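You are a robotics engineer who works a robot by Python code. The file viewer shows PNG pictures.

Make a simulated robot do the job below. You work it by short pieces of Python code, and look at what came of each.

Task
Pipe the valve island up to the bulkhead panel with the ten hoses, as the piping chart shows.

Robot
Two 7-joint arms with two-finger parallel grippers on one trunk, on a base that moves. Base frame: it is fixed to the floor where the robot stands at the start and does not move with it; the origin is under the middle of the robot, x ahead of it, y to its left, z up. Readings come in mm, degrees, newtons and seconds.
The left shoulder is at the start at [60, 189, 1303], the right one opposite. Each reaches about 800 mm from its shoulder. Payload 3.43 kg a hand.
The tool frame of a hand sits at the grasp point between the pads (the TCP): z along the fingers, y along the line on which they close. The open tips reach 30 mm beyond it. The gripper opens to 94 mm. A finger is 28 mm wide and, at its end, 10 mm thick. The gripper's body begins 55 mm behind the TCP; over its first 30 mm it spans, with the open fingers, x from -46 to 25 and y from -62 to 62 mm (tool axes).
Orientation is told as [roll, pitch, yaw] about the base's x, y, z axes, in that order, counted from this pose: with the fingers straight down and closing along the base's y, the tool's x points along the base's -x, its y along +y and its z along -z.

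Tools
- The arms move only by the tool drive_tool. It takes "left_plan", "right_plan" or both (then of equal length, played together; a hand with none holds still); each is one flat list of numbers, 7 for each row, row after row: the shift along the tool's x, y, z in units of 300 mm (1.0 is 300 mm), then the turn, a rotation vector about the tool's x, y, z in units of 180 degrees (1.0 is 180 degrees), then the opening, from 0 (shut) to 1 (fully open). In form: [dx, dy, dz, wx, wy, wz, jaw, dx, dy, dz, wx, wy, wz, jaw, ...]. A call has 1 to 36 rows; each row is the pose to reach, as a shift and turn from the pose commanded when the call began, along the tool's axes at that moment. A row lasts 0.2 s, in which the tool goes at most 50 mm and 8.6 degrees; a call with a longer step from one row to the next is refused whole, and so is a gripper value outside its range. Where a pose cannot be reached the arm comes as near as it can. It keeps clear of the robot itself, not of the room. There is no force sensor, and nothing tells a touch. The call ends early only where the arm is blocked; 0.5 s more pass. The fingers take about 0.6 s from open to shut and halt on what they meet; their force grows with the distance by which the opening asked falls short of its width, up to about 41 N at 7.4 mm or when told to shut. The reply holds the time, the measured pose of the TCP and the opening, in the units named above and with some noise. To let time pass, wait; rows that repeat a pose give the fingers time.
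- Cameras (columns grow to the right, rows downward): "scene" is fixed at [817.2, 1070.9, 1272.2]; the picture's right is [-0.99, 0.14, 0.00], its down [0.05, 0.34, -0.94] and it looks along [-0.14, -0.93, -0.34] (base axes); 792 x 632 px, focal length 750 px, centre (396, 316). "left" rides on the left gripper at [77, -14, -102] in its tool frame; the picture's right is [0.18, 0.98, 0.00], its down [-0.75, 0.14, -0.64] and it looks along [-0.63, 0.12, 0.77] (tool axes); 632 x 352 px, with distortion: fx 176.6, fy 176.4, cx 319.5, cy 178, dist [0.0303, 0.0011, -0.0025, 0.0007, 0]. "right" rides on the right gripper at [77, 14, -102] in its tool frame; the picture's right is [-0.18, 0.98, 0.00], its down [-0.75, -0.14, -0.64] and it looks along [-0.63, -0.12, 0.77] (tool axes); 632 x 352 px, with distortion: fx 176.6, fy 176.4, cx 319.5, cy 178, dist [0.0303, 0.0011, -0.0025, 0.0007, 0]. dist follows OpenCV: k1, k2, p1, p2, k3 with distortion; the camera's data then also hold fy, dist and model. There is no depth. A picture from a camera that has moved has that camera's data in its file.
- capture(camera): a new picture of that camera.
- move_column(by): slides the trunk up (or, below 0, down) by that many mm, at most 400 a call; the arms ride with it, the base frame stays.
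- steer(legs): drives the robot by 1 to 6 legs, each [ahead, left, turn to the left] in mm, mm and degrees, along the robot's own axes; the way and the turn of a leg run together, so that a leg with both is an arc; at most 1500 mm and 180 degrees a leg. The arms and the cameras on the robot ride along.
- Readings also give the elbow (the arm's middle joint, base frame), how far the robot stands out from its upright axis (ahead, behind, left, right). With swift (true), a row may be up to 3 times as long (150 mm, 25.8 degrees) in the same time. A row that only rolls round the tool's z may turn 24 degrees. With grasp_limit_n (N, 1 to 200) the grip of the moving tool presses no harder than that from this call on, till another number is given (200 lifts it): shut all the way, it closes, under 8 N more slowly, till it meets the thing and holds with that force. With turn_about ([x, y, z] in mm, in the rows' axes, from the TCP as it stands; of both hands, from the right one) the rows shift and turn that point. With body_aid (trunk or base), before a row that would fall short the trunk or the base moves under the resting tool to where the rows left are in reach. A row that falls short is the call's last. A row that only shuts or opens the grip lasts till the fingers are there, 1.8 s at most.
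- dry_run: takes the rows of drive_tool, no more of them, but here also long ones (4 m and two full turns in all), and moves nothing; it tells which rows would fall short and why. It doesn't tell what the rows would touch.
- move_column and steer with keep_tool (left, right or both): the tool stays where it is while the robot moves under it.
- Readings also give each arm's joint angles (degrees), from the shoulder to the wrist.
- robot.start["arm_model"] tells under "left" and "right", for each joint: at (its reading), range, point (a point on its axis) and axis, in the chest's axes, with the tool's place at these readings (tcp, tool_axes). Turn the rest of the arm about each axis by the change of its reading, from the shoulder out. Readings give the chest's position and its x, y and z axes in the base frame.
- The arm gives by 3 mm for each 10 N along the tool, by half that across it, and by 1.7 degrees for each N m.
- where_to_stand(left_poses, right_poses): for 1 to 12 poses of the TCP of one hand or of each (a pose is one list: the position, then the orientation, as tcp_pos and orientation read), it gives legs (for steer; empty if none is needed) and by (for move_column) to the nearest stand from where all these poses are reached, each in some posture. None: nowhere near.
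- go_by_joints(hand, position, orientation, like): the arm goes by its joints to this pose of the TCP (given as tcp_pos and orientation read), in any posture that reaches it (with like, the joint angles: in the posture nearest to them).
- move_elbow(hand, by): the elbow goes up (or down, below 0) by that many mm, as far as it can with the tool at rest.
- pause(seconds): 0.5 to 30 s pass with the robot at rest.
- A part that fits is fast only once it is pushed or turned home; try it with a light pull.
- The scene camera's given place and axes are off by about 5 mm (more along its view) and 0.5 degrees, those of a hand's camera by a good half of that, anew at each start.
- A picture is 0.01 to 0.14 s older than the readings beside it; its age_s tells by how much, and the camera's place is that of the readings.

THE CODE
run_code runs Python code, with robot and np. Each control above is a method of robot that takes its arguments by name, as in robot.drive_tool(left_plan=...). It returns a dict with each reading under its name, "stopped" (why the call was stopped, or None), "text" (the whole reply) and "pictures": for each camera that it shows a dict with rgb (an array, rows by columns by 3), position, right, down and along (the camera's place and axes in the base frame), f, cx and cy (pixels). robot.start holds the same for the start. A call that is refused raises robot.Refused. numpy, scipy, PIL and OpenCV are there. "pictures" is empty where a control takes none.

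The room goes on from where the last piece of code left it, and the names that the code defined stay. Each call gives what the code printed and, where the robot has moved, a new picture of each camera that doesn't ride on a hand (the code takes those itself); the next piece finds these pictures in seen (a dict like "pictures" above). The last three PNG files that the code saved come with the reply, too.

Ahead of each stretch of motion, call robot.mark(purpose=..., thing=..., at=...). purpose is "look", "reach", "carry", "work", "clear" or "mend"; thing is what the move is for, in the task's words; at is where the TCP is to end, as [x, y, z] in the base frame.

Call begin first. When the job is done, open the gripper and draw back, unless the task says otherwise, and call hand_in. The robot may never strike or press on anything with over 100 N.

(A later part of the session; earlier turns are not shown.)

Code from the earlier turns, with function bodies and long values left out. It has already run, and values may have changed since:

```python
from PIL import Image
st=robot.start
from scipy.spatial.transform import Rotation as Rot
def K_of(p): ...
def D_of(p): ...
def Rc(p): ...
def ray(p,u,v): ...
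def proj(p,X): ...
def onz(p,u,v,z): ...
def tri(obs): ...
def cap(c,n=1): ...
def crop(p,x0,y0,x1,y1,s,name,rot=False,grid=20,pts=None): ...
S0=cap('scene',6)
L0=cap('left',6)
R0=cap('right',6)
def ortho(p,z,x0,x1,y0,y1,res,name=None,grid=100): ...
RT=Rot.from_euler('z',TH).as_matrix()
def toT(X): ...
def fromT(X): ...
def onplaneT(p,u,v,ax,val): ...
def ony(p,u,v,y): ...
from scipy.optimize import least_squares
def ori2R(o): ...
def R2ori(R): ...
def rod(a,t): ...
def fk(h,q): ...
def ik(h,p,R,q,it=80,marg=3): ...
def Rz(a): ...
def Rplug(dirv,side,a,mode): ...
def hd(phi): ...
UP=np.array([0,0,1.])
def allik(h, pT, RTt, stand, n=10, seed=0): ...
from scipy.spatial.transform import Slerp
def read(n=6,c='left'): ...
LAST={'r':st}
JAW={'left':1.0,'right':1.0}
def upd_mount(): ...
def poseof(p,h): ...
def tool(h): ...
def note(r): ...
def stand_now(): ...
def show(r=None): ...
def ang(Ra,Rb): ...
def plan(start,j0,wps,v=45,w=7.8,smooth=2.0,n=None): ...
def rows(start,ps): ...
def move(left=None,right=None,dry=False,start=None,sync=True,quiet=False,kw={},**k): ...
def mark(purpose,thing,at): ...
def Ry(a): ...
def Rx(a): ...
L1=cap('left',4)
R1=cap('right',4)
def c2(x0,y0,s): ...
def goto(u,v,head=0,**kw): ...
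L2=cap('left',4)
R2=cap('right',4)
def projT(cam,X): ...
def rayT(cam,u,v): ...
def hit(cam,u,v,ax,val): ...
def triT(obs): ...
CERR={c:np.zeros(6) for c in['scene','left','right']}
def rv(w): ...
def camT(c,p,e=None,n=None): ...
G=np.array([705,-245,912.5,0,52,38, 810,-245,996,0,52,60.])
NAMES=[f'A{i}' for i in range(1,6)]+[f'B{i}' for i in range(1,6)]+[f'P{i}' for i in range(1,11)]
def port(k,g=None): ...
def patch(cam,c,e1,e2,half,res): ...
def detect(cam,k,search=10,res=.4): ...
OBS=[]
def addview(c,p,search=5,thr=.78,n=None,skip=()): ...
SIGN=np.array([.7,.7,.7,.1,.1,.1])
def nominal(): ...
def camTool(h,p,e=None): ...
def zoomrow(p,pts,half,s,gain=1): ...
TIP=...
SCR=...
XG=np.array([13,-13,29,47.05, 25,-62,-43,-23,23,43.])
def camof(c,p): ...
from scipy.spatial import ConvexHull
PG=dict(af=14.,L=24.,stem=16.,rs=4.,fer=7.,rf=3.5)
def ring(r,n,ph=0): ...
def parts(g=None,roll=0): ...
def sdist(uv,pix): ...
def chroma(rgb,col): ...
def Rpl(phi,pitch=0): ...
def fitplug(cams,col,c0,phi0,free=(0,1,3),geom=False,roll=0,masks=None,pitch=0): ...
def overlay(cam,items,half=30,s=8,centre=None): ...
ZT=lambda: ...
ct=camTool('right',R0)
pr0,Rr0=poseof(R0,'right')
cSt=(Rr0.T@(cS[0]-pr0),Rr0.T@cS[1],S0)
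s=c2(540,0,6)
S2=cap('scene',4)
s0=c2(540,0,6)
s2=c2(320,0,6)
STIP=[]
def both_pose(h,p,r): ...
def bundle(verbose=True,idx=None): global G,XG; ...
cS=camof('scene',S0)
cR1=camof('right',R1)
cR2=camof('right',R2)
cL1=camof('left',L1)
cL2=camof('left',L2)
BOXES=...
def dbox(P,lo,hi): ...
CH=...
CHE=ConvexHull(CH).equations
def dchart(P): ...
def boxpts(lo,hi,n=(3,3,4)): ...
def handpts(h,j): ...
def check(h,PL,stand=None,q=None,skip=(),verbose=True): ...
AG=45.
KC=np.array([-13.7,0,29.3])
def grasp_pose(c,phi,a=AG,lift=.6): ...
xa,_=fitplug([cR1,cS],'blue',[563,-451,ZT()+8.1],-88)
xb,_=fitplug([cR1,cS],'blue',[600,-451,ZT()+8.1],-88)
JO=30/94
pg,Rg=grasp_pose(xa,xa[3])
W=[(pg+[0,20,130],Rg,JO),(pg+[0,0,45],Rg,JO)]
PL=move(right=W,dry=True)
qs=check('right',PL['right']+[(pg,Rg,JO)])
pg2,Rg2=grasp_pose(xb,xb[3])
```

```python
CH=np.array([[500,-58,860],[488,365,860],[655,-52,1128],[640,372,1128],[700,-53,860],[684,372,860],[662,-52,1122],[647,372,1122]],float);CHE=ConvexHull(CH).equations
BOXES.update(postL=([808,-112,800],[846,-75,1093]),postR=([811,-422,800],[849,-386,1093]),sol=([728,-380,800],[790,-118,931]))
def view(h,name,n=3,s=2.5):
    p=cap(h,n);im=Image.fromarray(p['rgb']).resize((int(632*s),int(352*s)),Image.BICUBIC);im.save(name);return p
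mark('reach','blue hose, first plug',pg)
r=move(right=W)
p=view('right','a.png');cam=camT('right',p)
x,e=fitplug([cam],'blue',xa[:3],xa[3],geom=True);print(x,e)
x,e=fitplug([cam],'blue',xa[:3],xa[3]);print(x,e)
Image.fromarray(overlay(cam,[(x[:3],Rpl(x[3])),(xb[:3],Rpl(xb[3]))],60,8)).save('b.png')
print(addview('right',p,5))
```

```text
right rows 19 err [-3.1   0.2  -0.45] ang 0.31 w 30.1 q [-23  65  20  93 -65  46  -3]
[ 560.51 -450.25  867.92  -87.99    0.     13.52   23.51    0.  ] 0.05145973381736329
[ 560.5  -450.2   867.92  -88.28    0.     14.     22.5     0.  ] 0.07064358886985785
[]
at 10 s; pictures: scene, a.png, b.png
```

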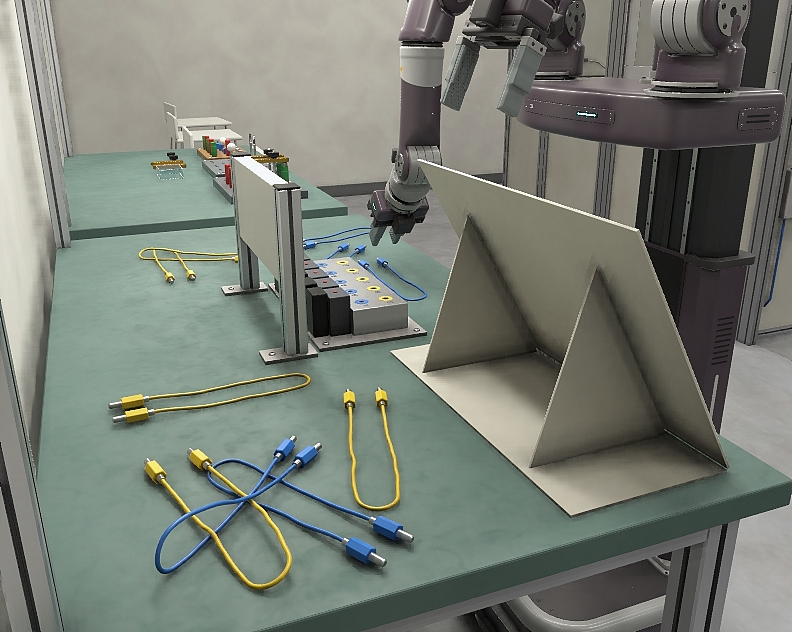

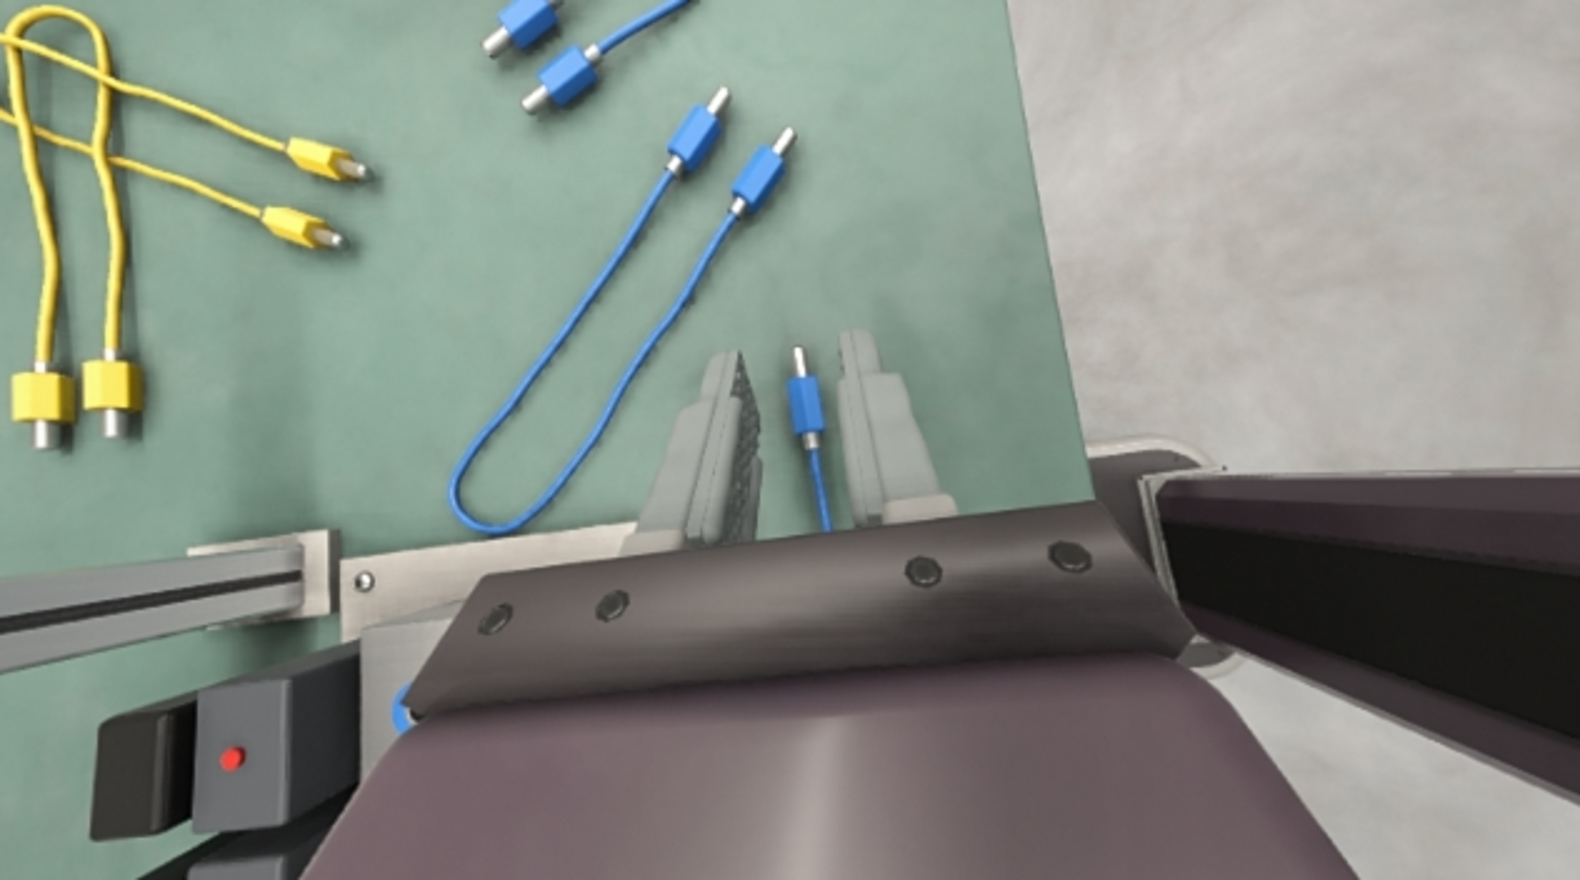

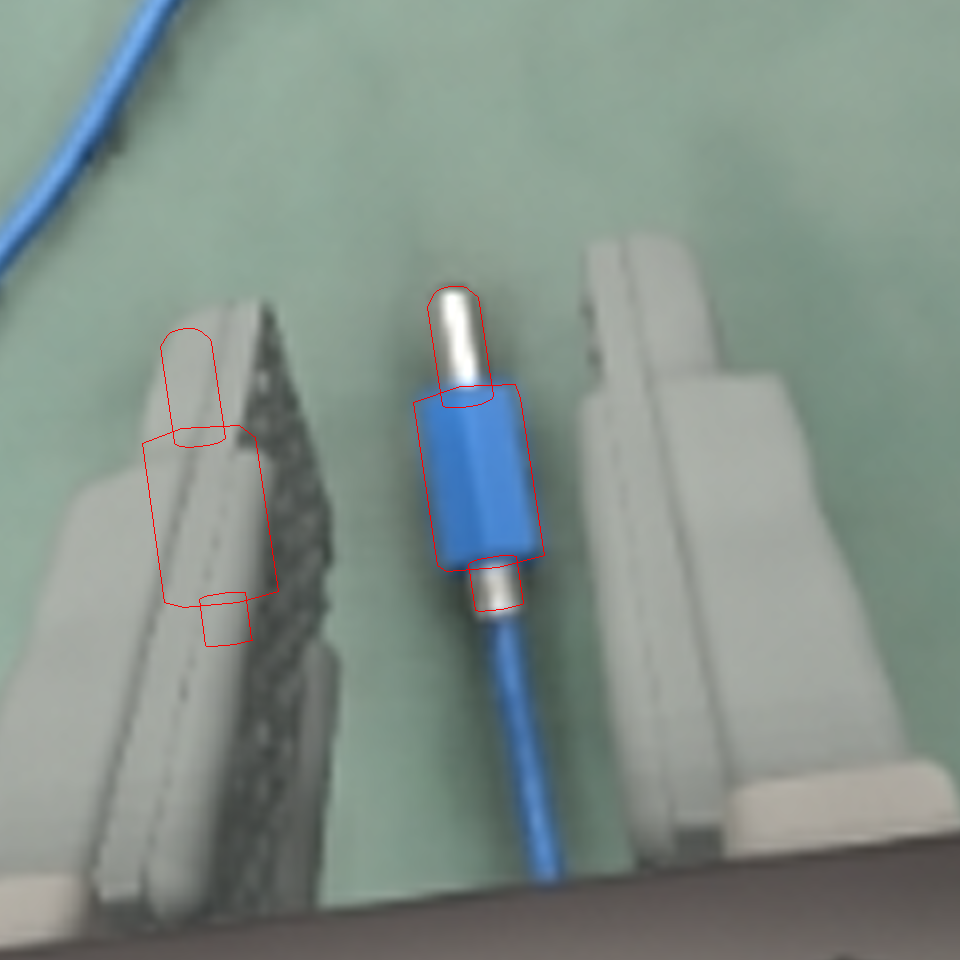

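```python
PG.update(L=24.,af=13.8,stem=15.,rs=3.5)
def tool(h): return both_pose(h,cap(h),LAST['r'])
def camH(h,p,pose=None):
    P,R=pose or both_pose(h,p,LAST['r']);t,Rm,_=camTool(h,p);return P+R@t,R@Rm,p
def grasp_pose(c,phi,a=AG,lift=.6):
    R=Rplug(hd(phi),UP,a,'P');back=27.4*np.sin(np.radians(a))+1.5-PG['L']/2
    k=np.array([c[0],c[1],ZT()+lift])-back*hd(phi);return k-R@KC,R
PRE=dict(p=p,cam=camH('right',p))
x,e=fitplug([PRE['cam']],'blue',xa[:3],xa[3]);print(x,e)
pg,Rg=grasp_pose(x,x[3],lift=1.0)
r=move(right=[(pg+[0,0,10],Rg,JO,30),(pg,Rg,JO,12)],smooth=1.5)
p=view('right','a.png');cam=camH('right',p)
x2,e=fitplug([cam],'blue',x[:3],x[3]);print(x2,e)
print('two views',fitplug([cam,PRE['cam']],'blue',x[:3],x[3],free=(0,1,2,3),geom=True))
Image.fromarray(overlay(cam,[(x2[:3],Rpl(x2[3]))],50,8)).save('a.png')
S=cap('scene',4);P,R=tool('right');print(P,(P+R@KC))
crop(S,350,225,430,285,14,'b.png',pts=projT(camT('scene',S),P+np.array([[-13.7,y,29.3] for y in(-25,-15,15,25)])@R.T),grid=10)
```

```text
[ 561.42 -450.32  867.92  -88.11    0.     13.8    24.      0.  ] 0.058471447247528154
right rows 4 err [ 0.74  0.86 -0.34] ang 0.21 w 30.1 q [-23  73  20  86 -68  45  -1]
[ 561.89 -450.42  867.92  -87.81    0.     13.8    24.      0.  ] 0.057713253024513377
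two views (array([ 561.03, -448.75,  875.03,  -87.95,    0.  ,   13.09,   22.35,    0.  ]), 0.05752601639330052)
[ 561.5  -429.56  890.88] [ 561.84 -440.53  860.46]
at 11 s; pictures: scene, a.png, b.png
```

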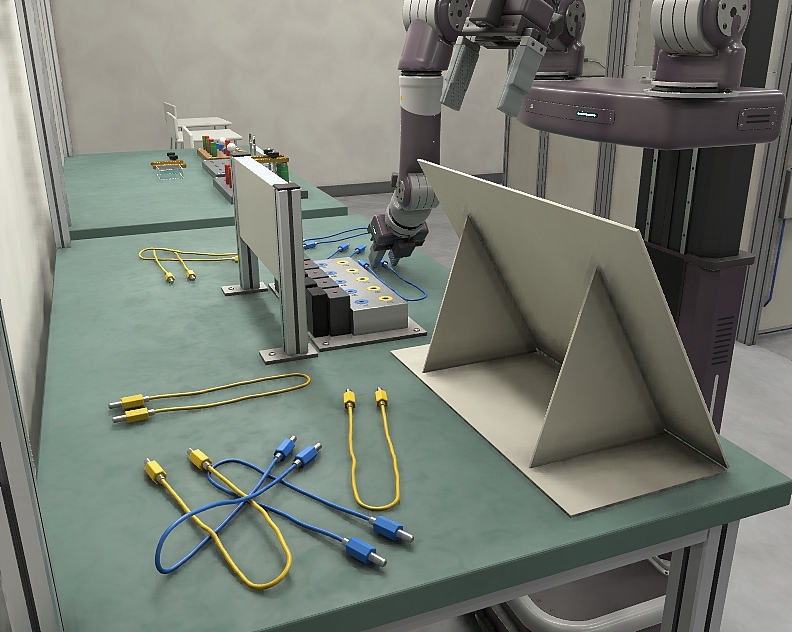

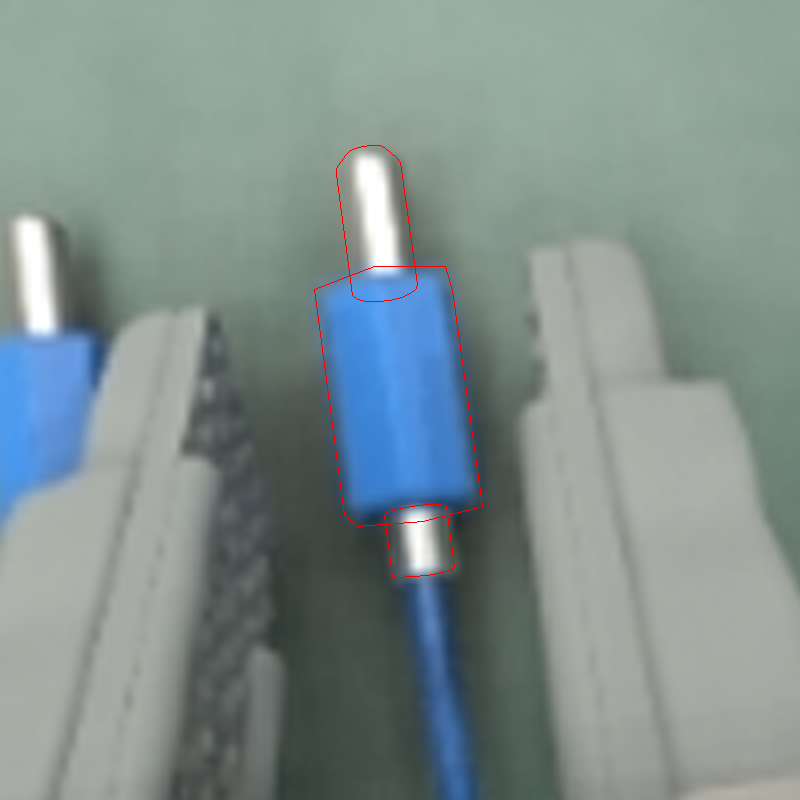

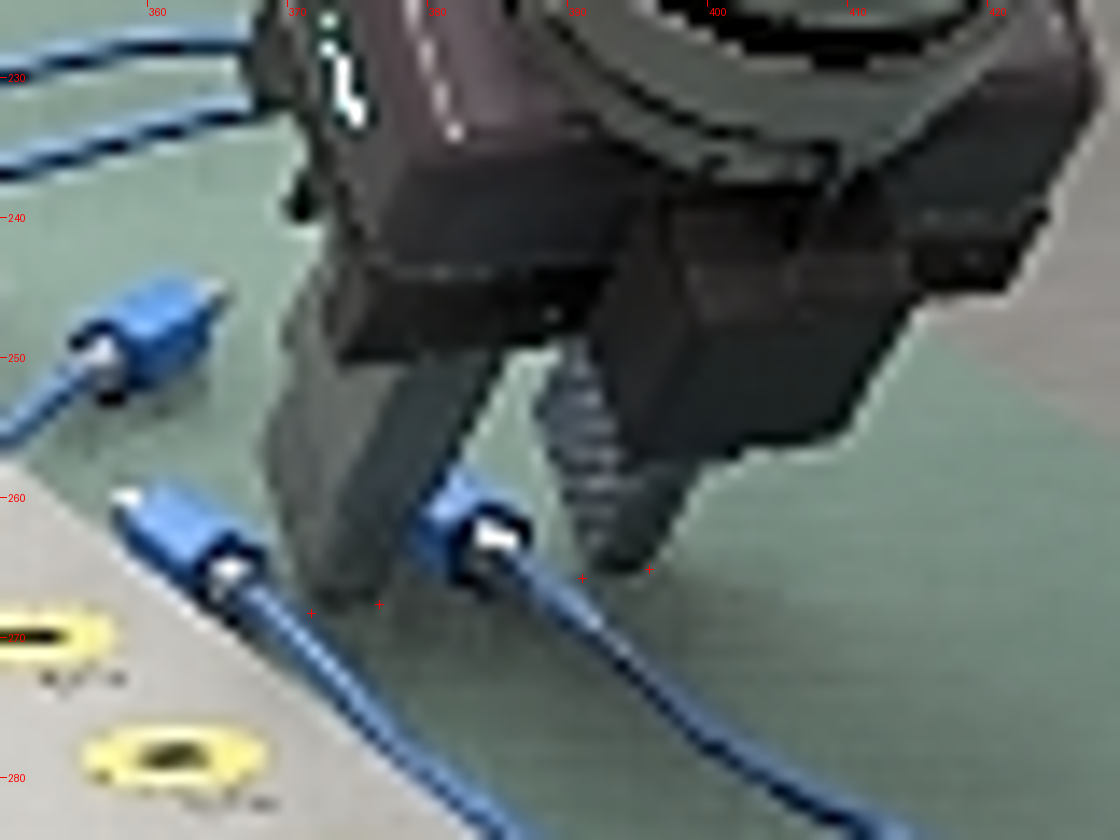

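```python
def jaw(h,j,n=1,**kw):
    r=robot.drive_tool(**{h+'_plan':[0,0,0,0,0,0,j]*n},**kw);JAW[h]=j;note(r);print(h,'width',r[h+'_width'],r['stopped']);return r
P0,R0_=tool('right')
r=jaw('right',0.)
P1,R1_=tool('right');print(P1-P0,ang(R0_,R1_))
p=cap('right',3);cam=camH('right',p);x3,e=fitplug([cam],'blue',x2[:3],x2[3]);print(x3,e)
Image.fromarray(overlay(cam,[(x3[:3],Rpl(x3[3]))],50,8)).save('a.png')
Pm=(P0+P1)/2
print('in hand',R1_.T@(x3[:3]-P1),R1_.T@hd(x3[3]))
```

```text
right width 11.8 None
[-0.88 -0.21  0.19] 0.5097732009890875
[ 563.4  -451.85  867.92  -91.19    0.     13.8    24.      0.  ] 0.3007048654328334
in hand [-0.8  -1.83 32.05] [0.7  0.06 0.71]
at 12 s; pictures: scene, a.png
```

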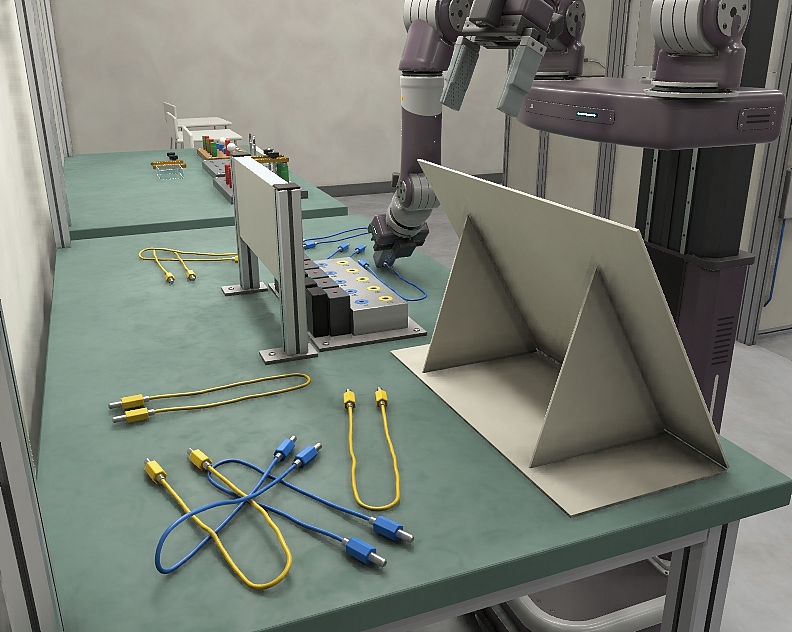

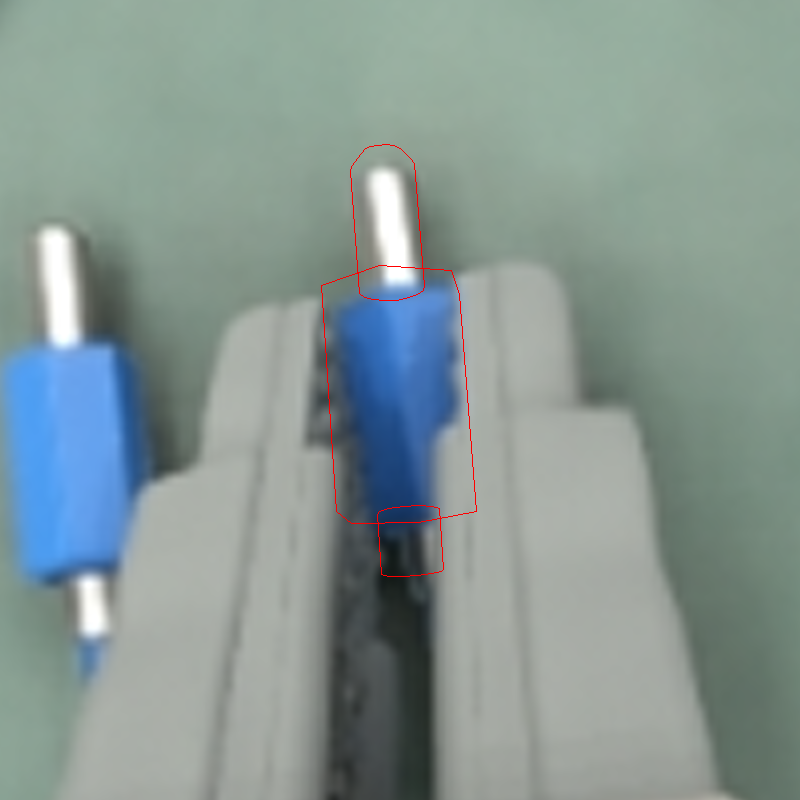

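```python
HELD={}
def set_held(h,x,pose):
    P,R=pose;c=R.T@(x[:3]-P);c[1]=0;d=R.T@hd(x[3]);d[1]=0;d/=np.linalg.norm(d);HELD[h]=dict(c=c,d=d);print(h,'holds at',c,'angle',np.degrees(np.arctan2(d[0],d[2])).round(1))
set_held('right',x2,(P0,R0_))
pg2,Rg2=grasp_pose(xb,xb[3])
Rw=Rplug(hd(-20),UP,45,'P')
WR=[(P1+[0,-5,50],R1_,0,25),(np.array([570,-610,1010.]),Rw,0,35)]
WL=[(np.array([590,-130,1210.]),None,None),(pg2+[0,20,150],Rg2,JO),(pg2+[0,0,60],Rg2,JO)]
pl,Rl=tool('left');WL[0]=(WL[0][0],Slerp([0,1],Rot.from_matrix(np.array([Rl,Rg2])))(.3).as_matrix(),.8)
PL=move(left=WL,right=WR,dry=True,sync=False);check('right',PL['right']);print(check('left',PL['left']).round()[::2])
```

```text
right holds at [-1.43  0.   30.99] angle 45.1
17 rows: right hand would fall short: row 11, 12, 13, 14, 15, 16, 17 (row 11: joint 5 at its end (1 is at the shoulder); short by 20.0 mm and 7.0 degrees; another posture of the arm reaches the last pose; with body_aid the robot looks for a place from which the rows are in reach)
right ik worst 39.7 end q [  23   -2   94   75 -163   31  -16] near: [(('fing', 'table'), 6, 0)]
left ik worst 0.2 end q [-34  62  32  65 102  36  31] near: []
[[  6.   2.  19. 121.  -9.  16.  17.]
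 [ -3.   5.  17. 118.  -3.  25.  31.]
 [-11.   9.  16. 113.   8.  31.  41.]
 [-16.  17.  18. 108.  24.  31.  45.]
 [-21.  25.  21. 102.  44.  31.  43.]
 [-25.  32.  26.  94.  66.  32.  39.]
 [-29.  41.  30.  84.  87.  35.  36.]
 [-33.  53.  33.  72. 100.  36.  32.]
 [-34.  62.  32.  65. 102.  36.  31.]]
at 12 s; pictures: scene
```

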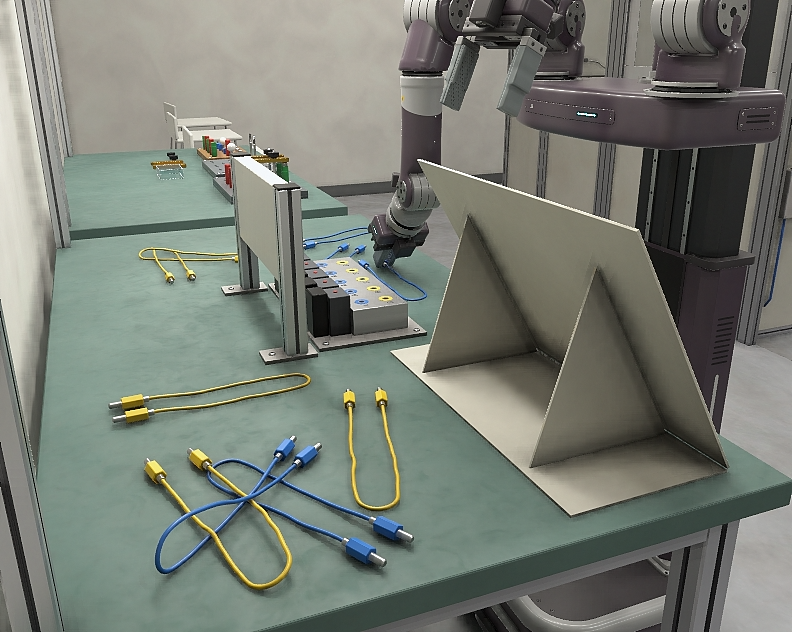

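```python
def axis_of(k): return (hd(G[9]) if k[0]=='P' else -UP)
def ins_pose(h,k,gap,roll=0,pk=None,held=None):
    """tool pose with the plug's front face 'gap' mm before the port face; roll turns the hand about the port axis"""
    H=held or HELD[h];d=axis_of(k);s=(UP if k[0]=='P' else -hd(G[3]));s=Rot.from_rotvec(d*np.radians(roll)).apply(s)
    R=Rplug(d,s,np.degrees(np.arctan2(H['d'][0],H['d'][2])),'P')
    c=(port(k) if pk is None else pk)-d*(gap+PG['L']/2);return c-R@H['c'],R
Rw=Rplug(hd(-60),UP,45,'P')
WR=[(P1+[0,-5,50],R1_,0,25),(np.array([590,-600,1010.]),Rw,0,35)]
PL=move(left=WL,right=WR,dry=True,sync=False);qs=check('right',PL['right'])
for k in['P9','P10']:
  for roll in(0,-20,20):
    pp,Rp=ins_pose('right',k,45,roll);pe,_=ins_pose('right',k,0,roll)
    pl_=plan(PL['right'][-1][:2],0,[(np.array([680,-430,1050.]),Slerp([0,1],Rot.from_matrix(np.array([Rw,Rp])))(.6).as_matrix()),(pp,Rp),(pe,Rp)])
    print(k,roll,Rp[:,2]);check('right',pl_,q=qs[-1])
```

```text
17 rows: every row is in reach
right ik worst 0.1 end q [  10   42   33  109 -133   48    4] near: [(('fing', 'table'), 6, 0)]
P9 0 [ 0.71  0.01 -0.71]
right ik worst 0.2 end q [ -17   55   20   85 -153   27  -12] near: [(('fing', 'panel'), 2, 10)]
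P9 -20 [ 0.71 -0.24 -0.67]
right ik worst 0.2 end q [ -24   63   12   84 -117   35  -54] near: [(('fing', 'panel'), 2, 11)]
P9 20 [ 0.7   0.25 -0.67]
right ik worst 21.7 end q [ -12   32   94    8 -163    0    6] near: [(('fing', 'panel'), 2, 11)]
P10 0 [ 0.71  0.01 -0.71]
right ik worst 0.2 end q [ -10   44   41   74 -163   24   -9] near: [(('fing', 'panel'), 1, 10), (('fing', 'postR'), 24, 10)]
P10 -20 [ 0.71 -0.24 -0.67]
right ik worst 0.2 end q [ -18   59   15   87 -129   35  -46] near: [(('fing', 'panel'), 1, 11)]
P10 20 [ 0.7   0.25 -0.67]
right ik worst 34.9 end q [ -2  29  94  15 -70 -14 -95] near: [(('fing', 'panel'), 1, 11), (('fing', 'postR'), 19, 11)]
at 12 s; pictures: scene
```

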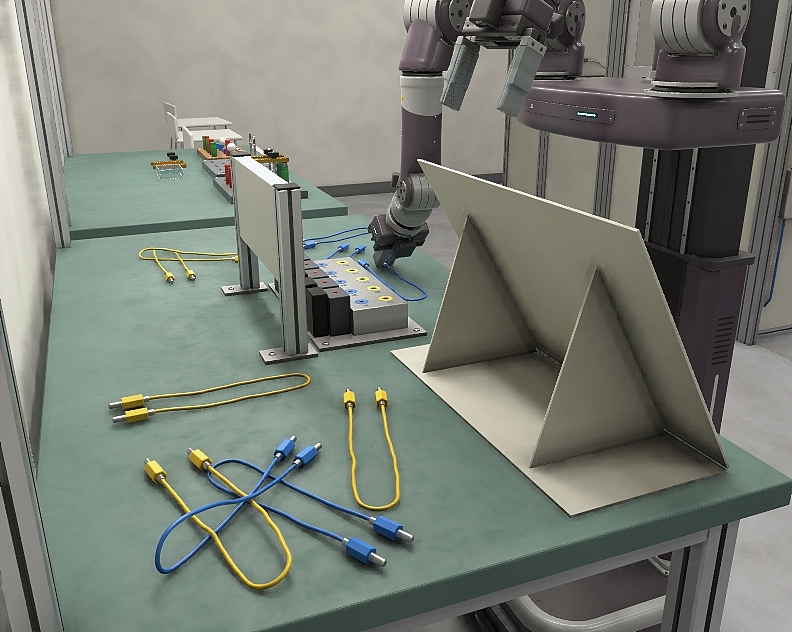

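```python
mark('reach','blue hose, second plug',pg2)
r=move(left=WL,right=WR,sync=False)
pL=view('left','a.png');pR=view('right','b.png')
S=cap('scene',3);crop(S,280,130,480,320,6,'c.png')
```

```text
left rows 17 err [ 0.78 -2.74 -0.57] ang 0.14 w 30.0 q [-34  60  34  62 101  36  33]
right rows 17 err [ 2.62 -2.05  0.87] ang 0.21 w 11.8 q [  10   43   30  111 -133   48    4]
at 16 s; pictures: scene, a.png, b.png, c.png
```

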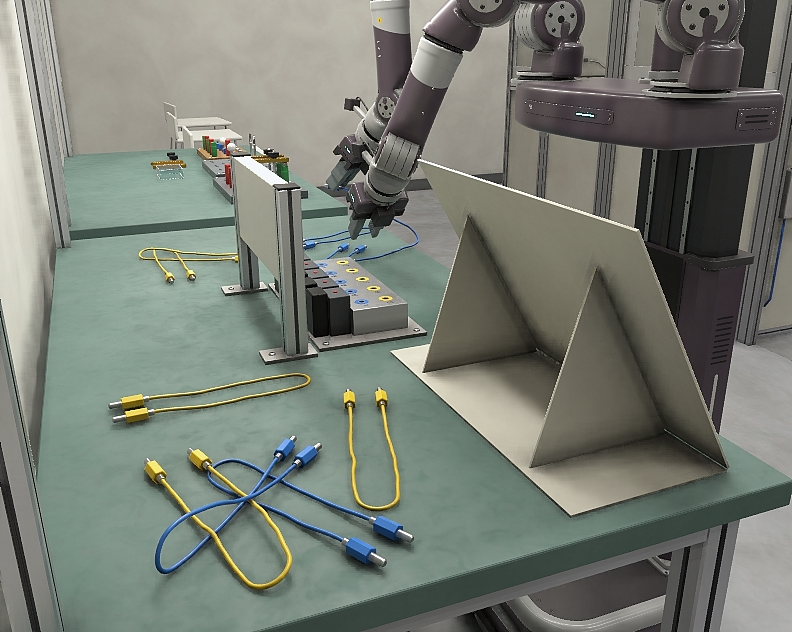

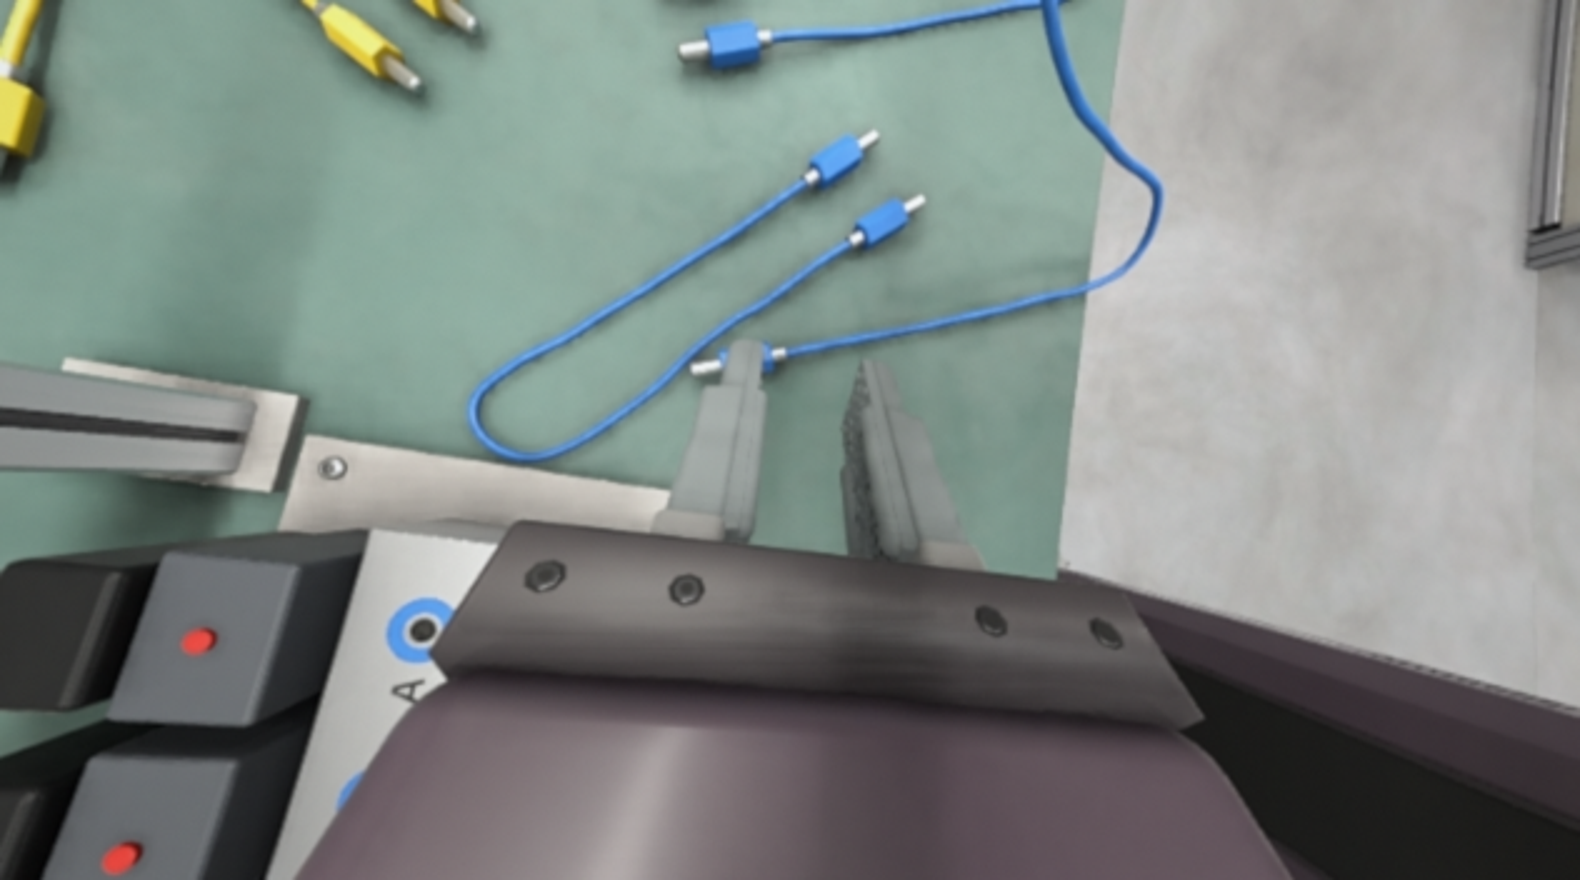

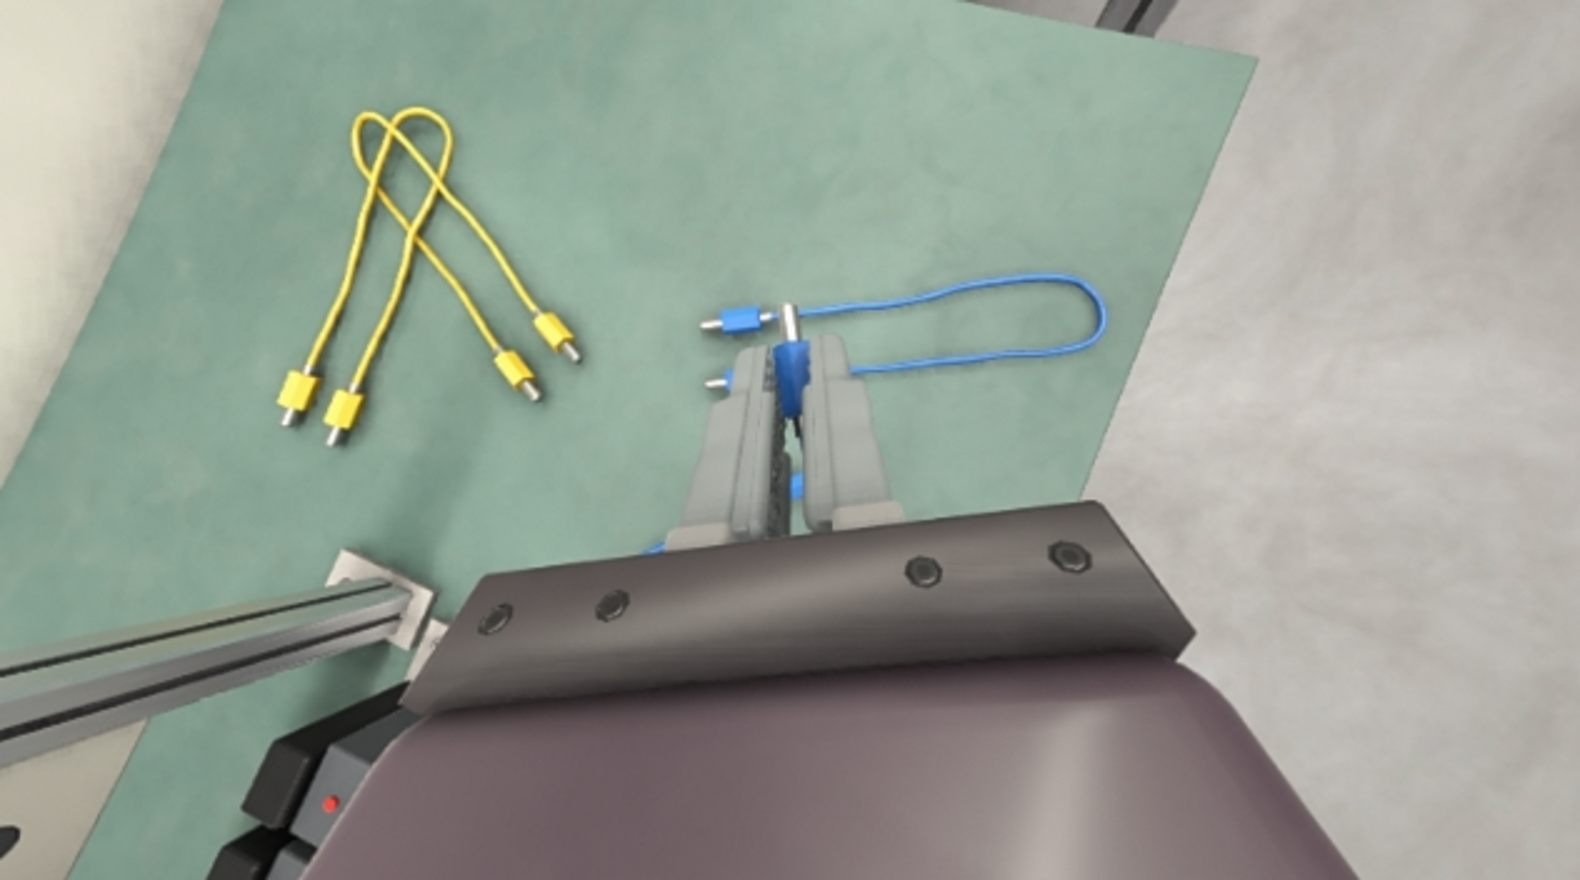

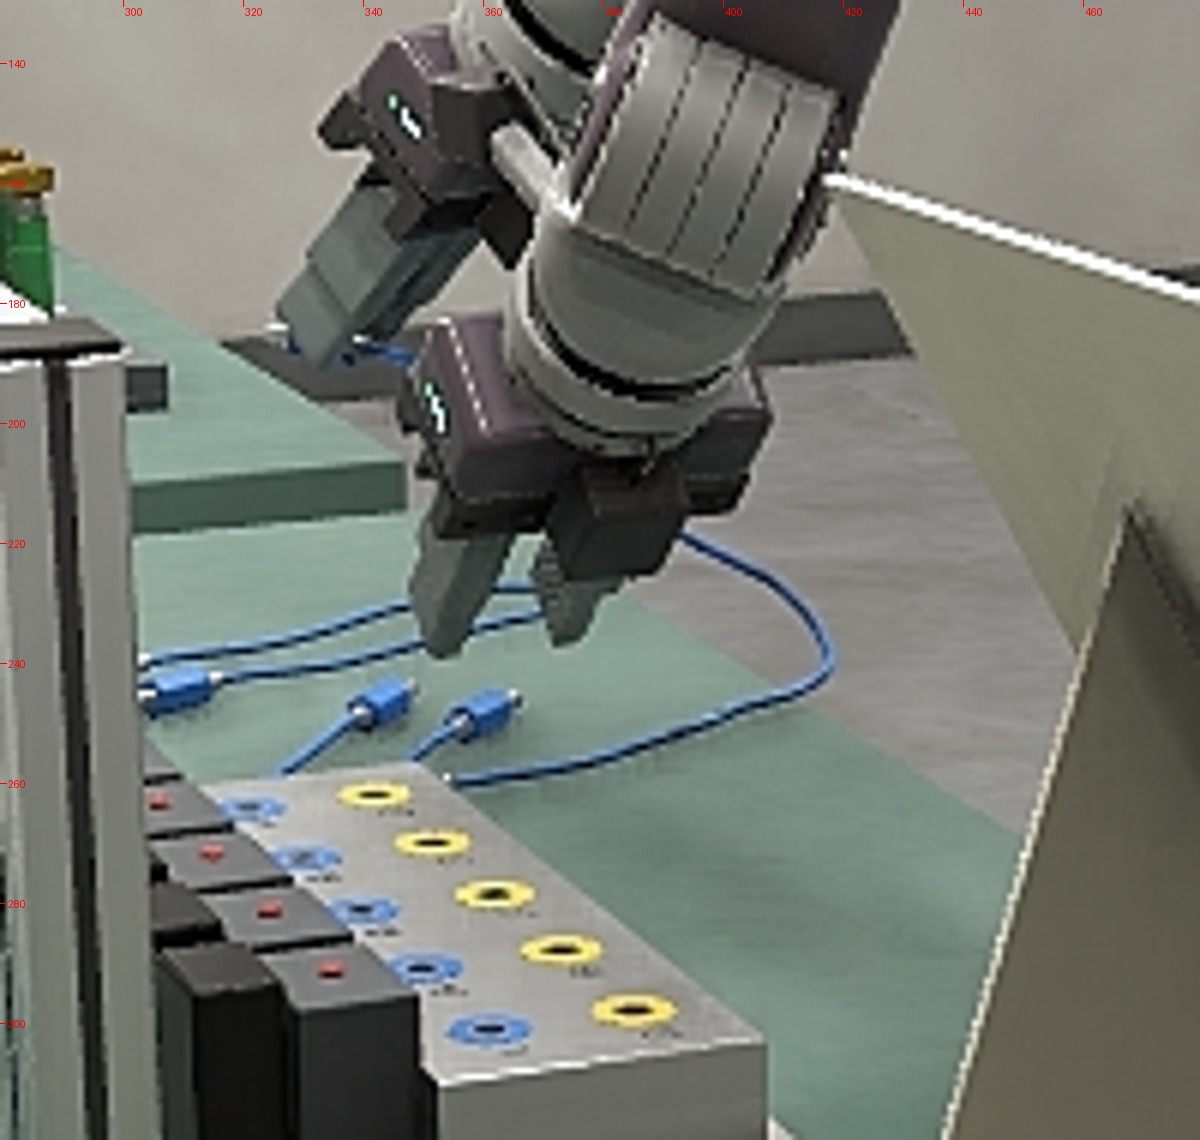

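```python
cL=camH('left',pL);zc=ZT()+8.1
t=hit(cL,691/2.5,370/2.5,2,zc);f=hit(cL,787/2.5,353/2.5,2,zc);d=(t-f)/np.linalg.norm(t-f);cb=t-27*d;phb=np.degrees(np.arctan2(d[1],d[0]));print(t,f,np.linalg.norm(t-f),cb,phb)
pg2,Rg2=grasp_pose(cb,phb)
def iks(h,p,R,stand=None,n=14): return [np.round(q).astype(int).tolist() for q in allik(h,np.array(p,float),R,stand or stand_now(),n)]
print(iks('left',pg2+[0,0,50],Rg2))
def jpath(h,q1,q0=None,n=12,stand=None):
    stand=stand or stand_now();q0=np.array(LAST['r'][h+'_joint angles'] if q0 is None else q0,float);Rb=Rz(stand[2]);o=np.array([stand[0],stand[1],stand[3]]);out=[]
    for t in np.linspace(0,1,n+1):
        x,R,_,_=fk(h,q0+(np.array(q1)-q0)*t);out.append((Rb@x+o,Rb@R))
    return out
for q in iks('left',pg2+[0,0,50],Rg2):
    print(q);print(np.array([np.r_[p,R[:,2]] for p,R in jpath('left',q,n=6)]))
Image.fromarray(overlay(cL,[(cb,Rpl(phb))],40,8)).save('a.png')
PL=move(left=[(pg2+[0,0,50],Rg2,JO)],dry=True);print(check('left',PL['left']).round())
```

```text
[ 647.28 -465.4   867.92] [ 604.73 -482.67  867.92] 45.918650252282575 [ 622.26 -475.55  867.92] 22.09264485242736
[[-65, 94, 13, 18, 128, -64, 114]]
[-65, 94, 13, 18, 128, -64, 114]
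[[ 600.36 -432.21  951.51    0.03   -0.71   -0.71]
 [ 635.28 -452.36  928.72    0.21   -0.57   -0.79]
 [ 659.53 -468.12  918.14    0.38   -0.42   -0.82]
 [ 669.57 -479.12  916.82    0.52   -0.25   -0.82]
 [ 663.48 -485.07  921.55    0.61   -0.08   -0.79]
 [ 640.93 -485.94  929.71    0.66    0.1    -0.75]
 [ 602.99 -481.92  939.75    0.66    0.27   -0.7 ]]
16 rows: left hand would fall short: row 7, 8, 9, 10, 11, 12, 13, 14, 15, 16 (row 7: joint 5 at its end (1 is at the shoulder); short by 4.0 mm and 9.0 degrees; no clear posture reaches the last pose from here; it does with the base 0.0 mm ahead and -100.0 to the left; it does with the tool turned by [-9.0, -6.0, -11.0] degrees about the base axes; with body_aid the robot looks for a place from which the rows are in reach)
left ik worst 19.3 end q [-65  95  16  10 130 -66 111] near: []
[[-35.  60.  36.  62. 104.  35.  32.]
 [-36.  57.  40.  62. 114.  32.  28.]
 [-39.  54.  45.  60. 128.  30.  23.]
 [-42.  52.  50.  58. 142.  27.  18.]
 [-45.  50.  54.  54. 159.  24.  11.]
 [-48.  45.  91.   3. 163.   4.  16.]
 [-48.  46.  89.   3. 163.   1.  22.]
 [-54.  49.  87.   3.  85. -14. 110.]
 [-57.  51.  80.   8.  91. -22. 112.]
 [-59.  55.  73.  11.  98. -28. 112.]
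 [-61.  59.  65.  13. 106. -35. 113.]
 [-63.  65.  57.  13. 113. -42. 112.]
 [-64.  72.  47.  12. 119. -49. 112.]
 [-64.  81.  35.  11. 125. -57. 112.]
 [-65.  91.  22.  10. 128. -64. 111.]
 [-65.  95.  16.  10. 130. -66. 111.]]
at 16 s; pictures: scene, a.png
```

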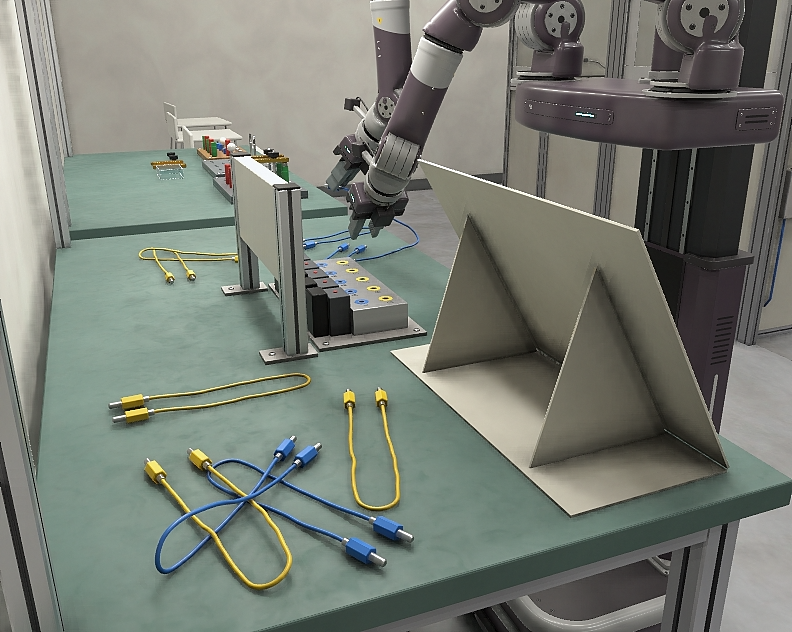

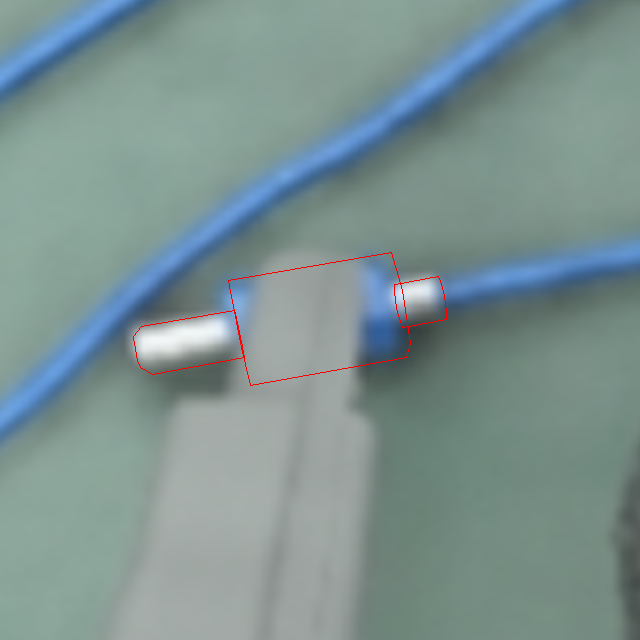

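```python
Pr,Rr=tool('right')
for tgt,phi,pit in[([690,-560,1290.],-50,0),([690,-560,1290.],-40,15)]:
    d=Rpl(phi,pit)[:,0];s=Rpl(phi,pit)[:,2]
    Rw=Rplug(d,s,45,'P');WR=[(np.array(tgt),Rw,0,30)]
    PL=move(right=WR,dry=True);print(check('right',PL['right']).round()[::3])
```

```text
12 rows: every row is in reach
right ik worst 0.2 end q [  4  22  -6 116 -69  33 -78] near: []
[[  10.   42.   29.  111. -132.   47.    3.]
 [   8.   32.   22.  118. -123.   40.  -10.]
 [   6.   25.   10.  121. -105.   33.  -34.]
 [   5.   22.   -3.  119.  -78.   32.  -67.]]
12 rows: every row is in reach
right ik worst 0.1 end q [   4   14    8  122 -117   35  -37] near: []
[[  10.   42.   30.  111. -133.   47.    3.]
 [   8.   32.   25.  118. -130.   46.   -5.]
 [   6.   22.   18.  122. -126.   42.  -17.]
 [   4.   15.   10.  123. -120.   37.  -32.]]
at 16 s; pictures: scene
```

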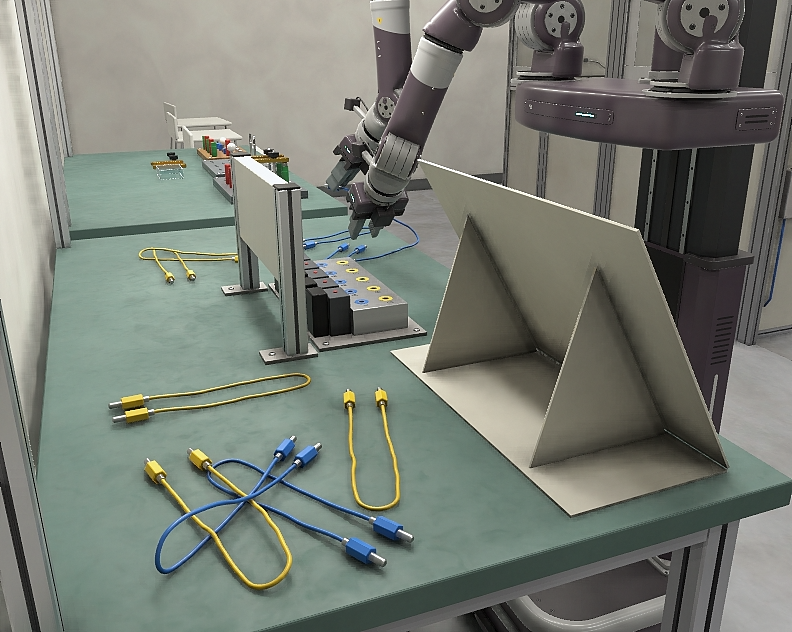

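```python
Rw=Rplug(hd(-50),UP,45,'P');WR=[(np.array([690,-570,1300.]),Rw,0,25)]
Rv=Rplug(-UP,-hd(-50),45,'P');WL=[(np.array([530,-290,1040.]),Rv,45/94,40)]
PL=move(left=WL,right=WR,dry=True);print(check('left',PL['left']).round()[::3])
mark('carry','blue hose',WR[0][0])
r=move(left=WL,right=WR,smooth=3)
pL=view('left','a.png')
S=cap('scene',1);crop(S,260,0,520,320,4,'c.png')
```

```text
22 rows: every row is in reach
left ik worst 0.3 end q [ -33   -9   94   80  155   31 -171] near: []
[[ -34.   60.   35.   62.  100.   35.   31.]
 [ -35.   51.   41.   65.   98.   31.   13.]
 [ -35.   40.   52.   66.   99.   25.  -10.]
 [ -36.   27.   67.   63.  103.   20.  -35.]
 [ -37.   11.   87.   55.  106.   15.  -59.]
 [ -37.    0.   94.   61.  134.   15. -109.]
 [ -35.   -6.   94.   73.  153.   24. -152.]
 [ -33.   -9.   94.   80.  155.   31. -171.]]
left rows 23 err [-0.77  2.81  0.31] ang 0.18 w 44.8 q [ -33   -8   94   79  156   32 -172]
right rows 23 err [ 0.19 -0.4   0.1 ] ang 0.3 w 11.5 q [  6  20  -4 114 -67  32 -81]
at 23 s; pictures: scene, a.png, c.png
```

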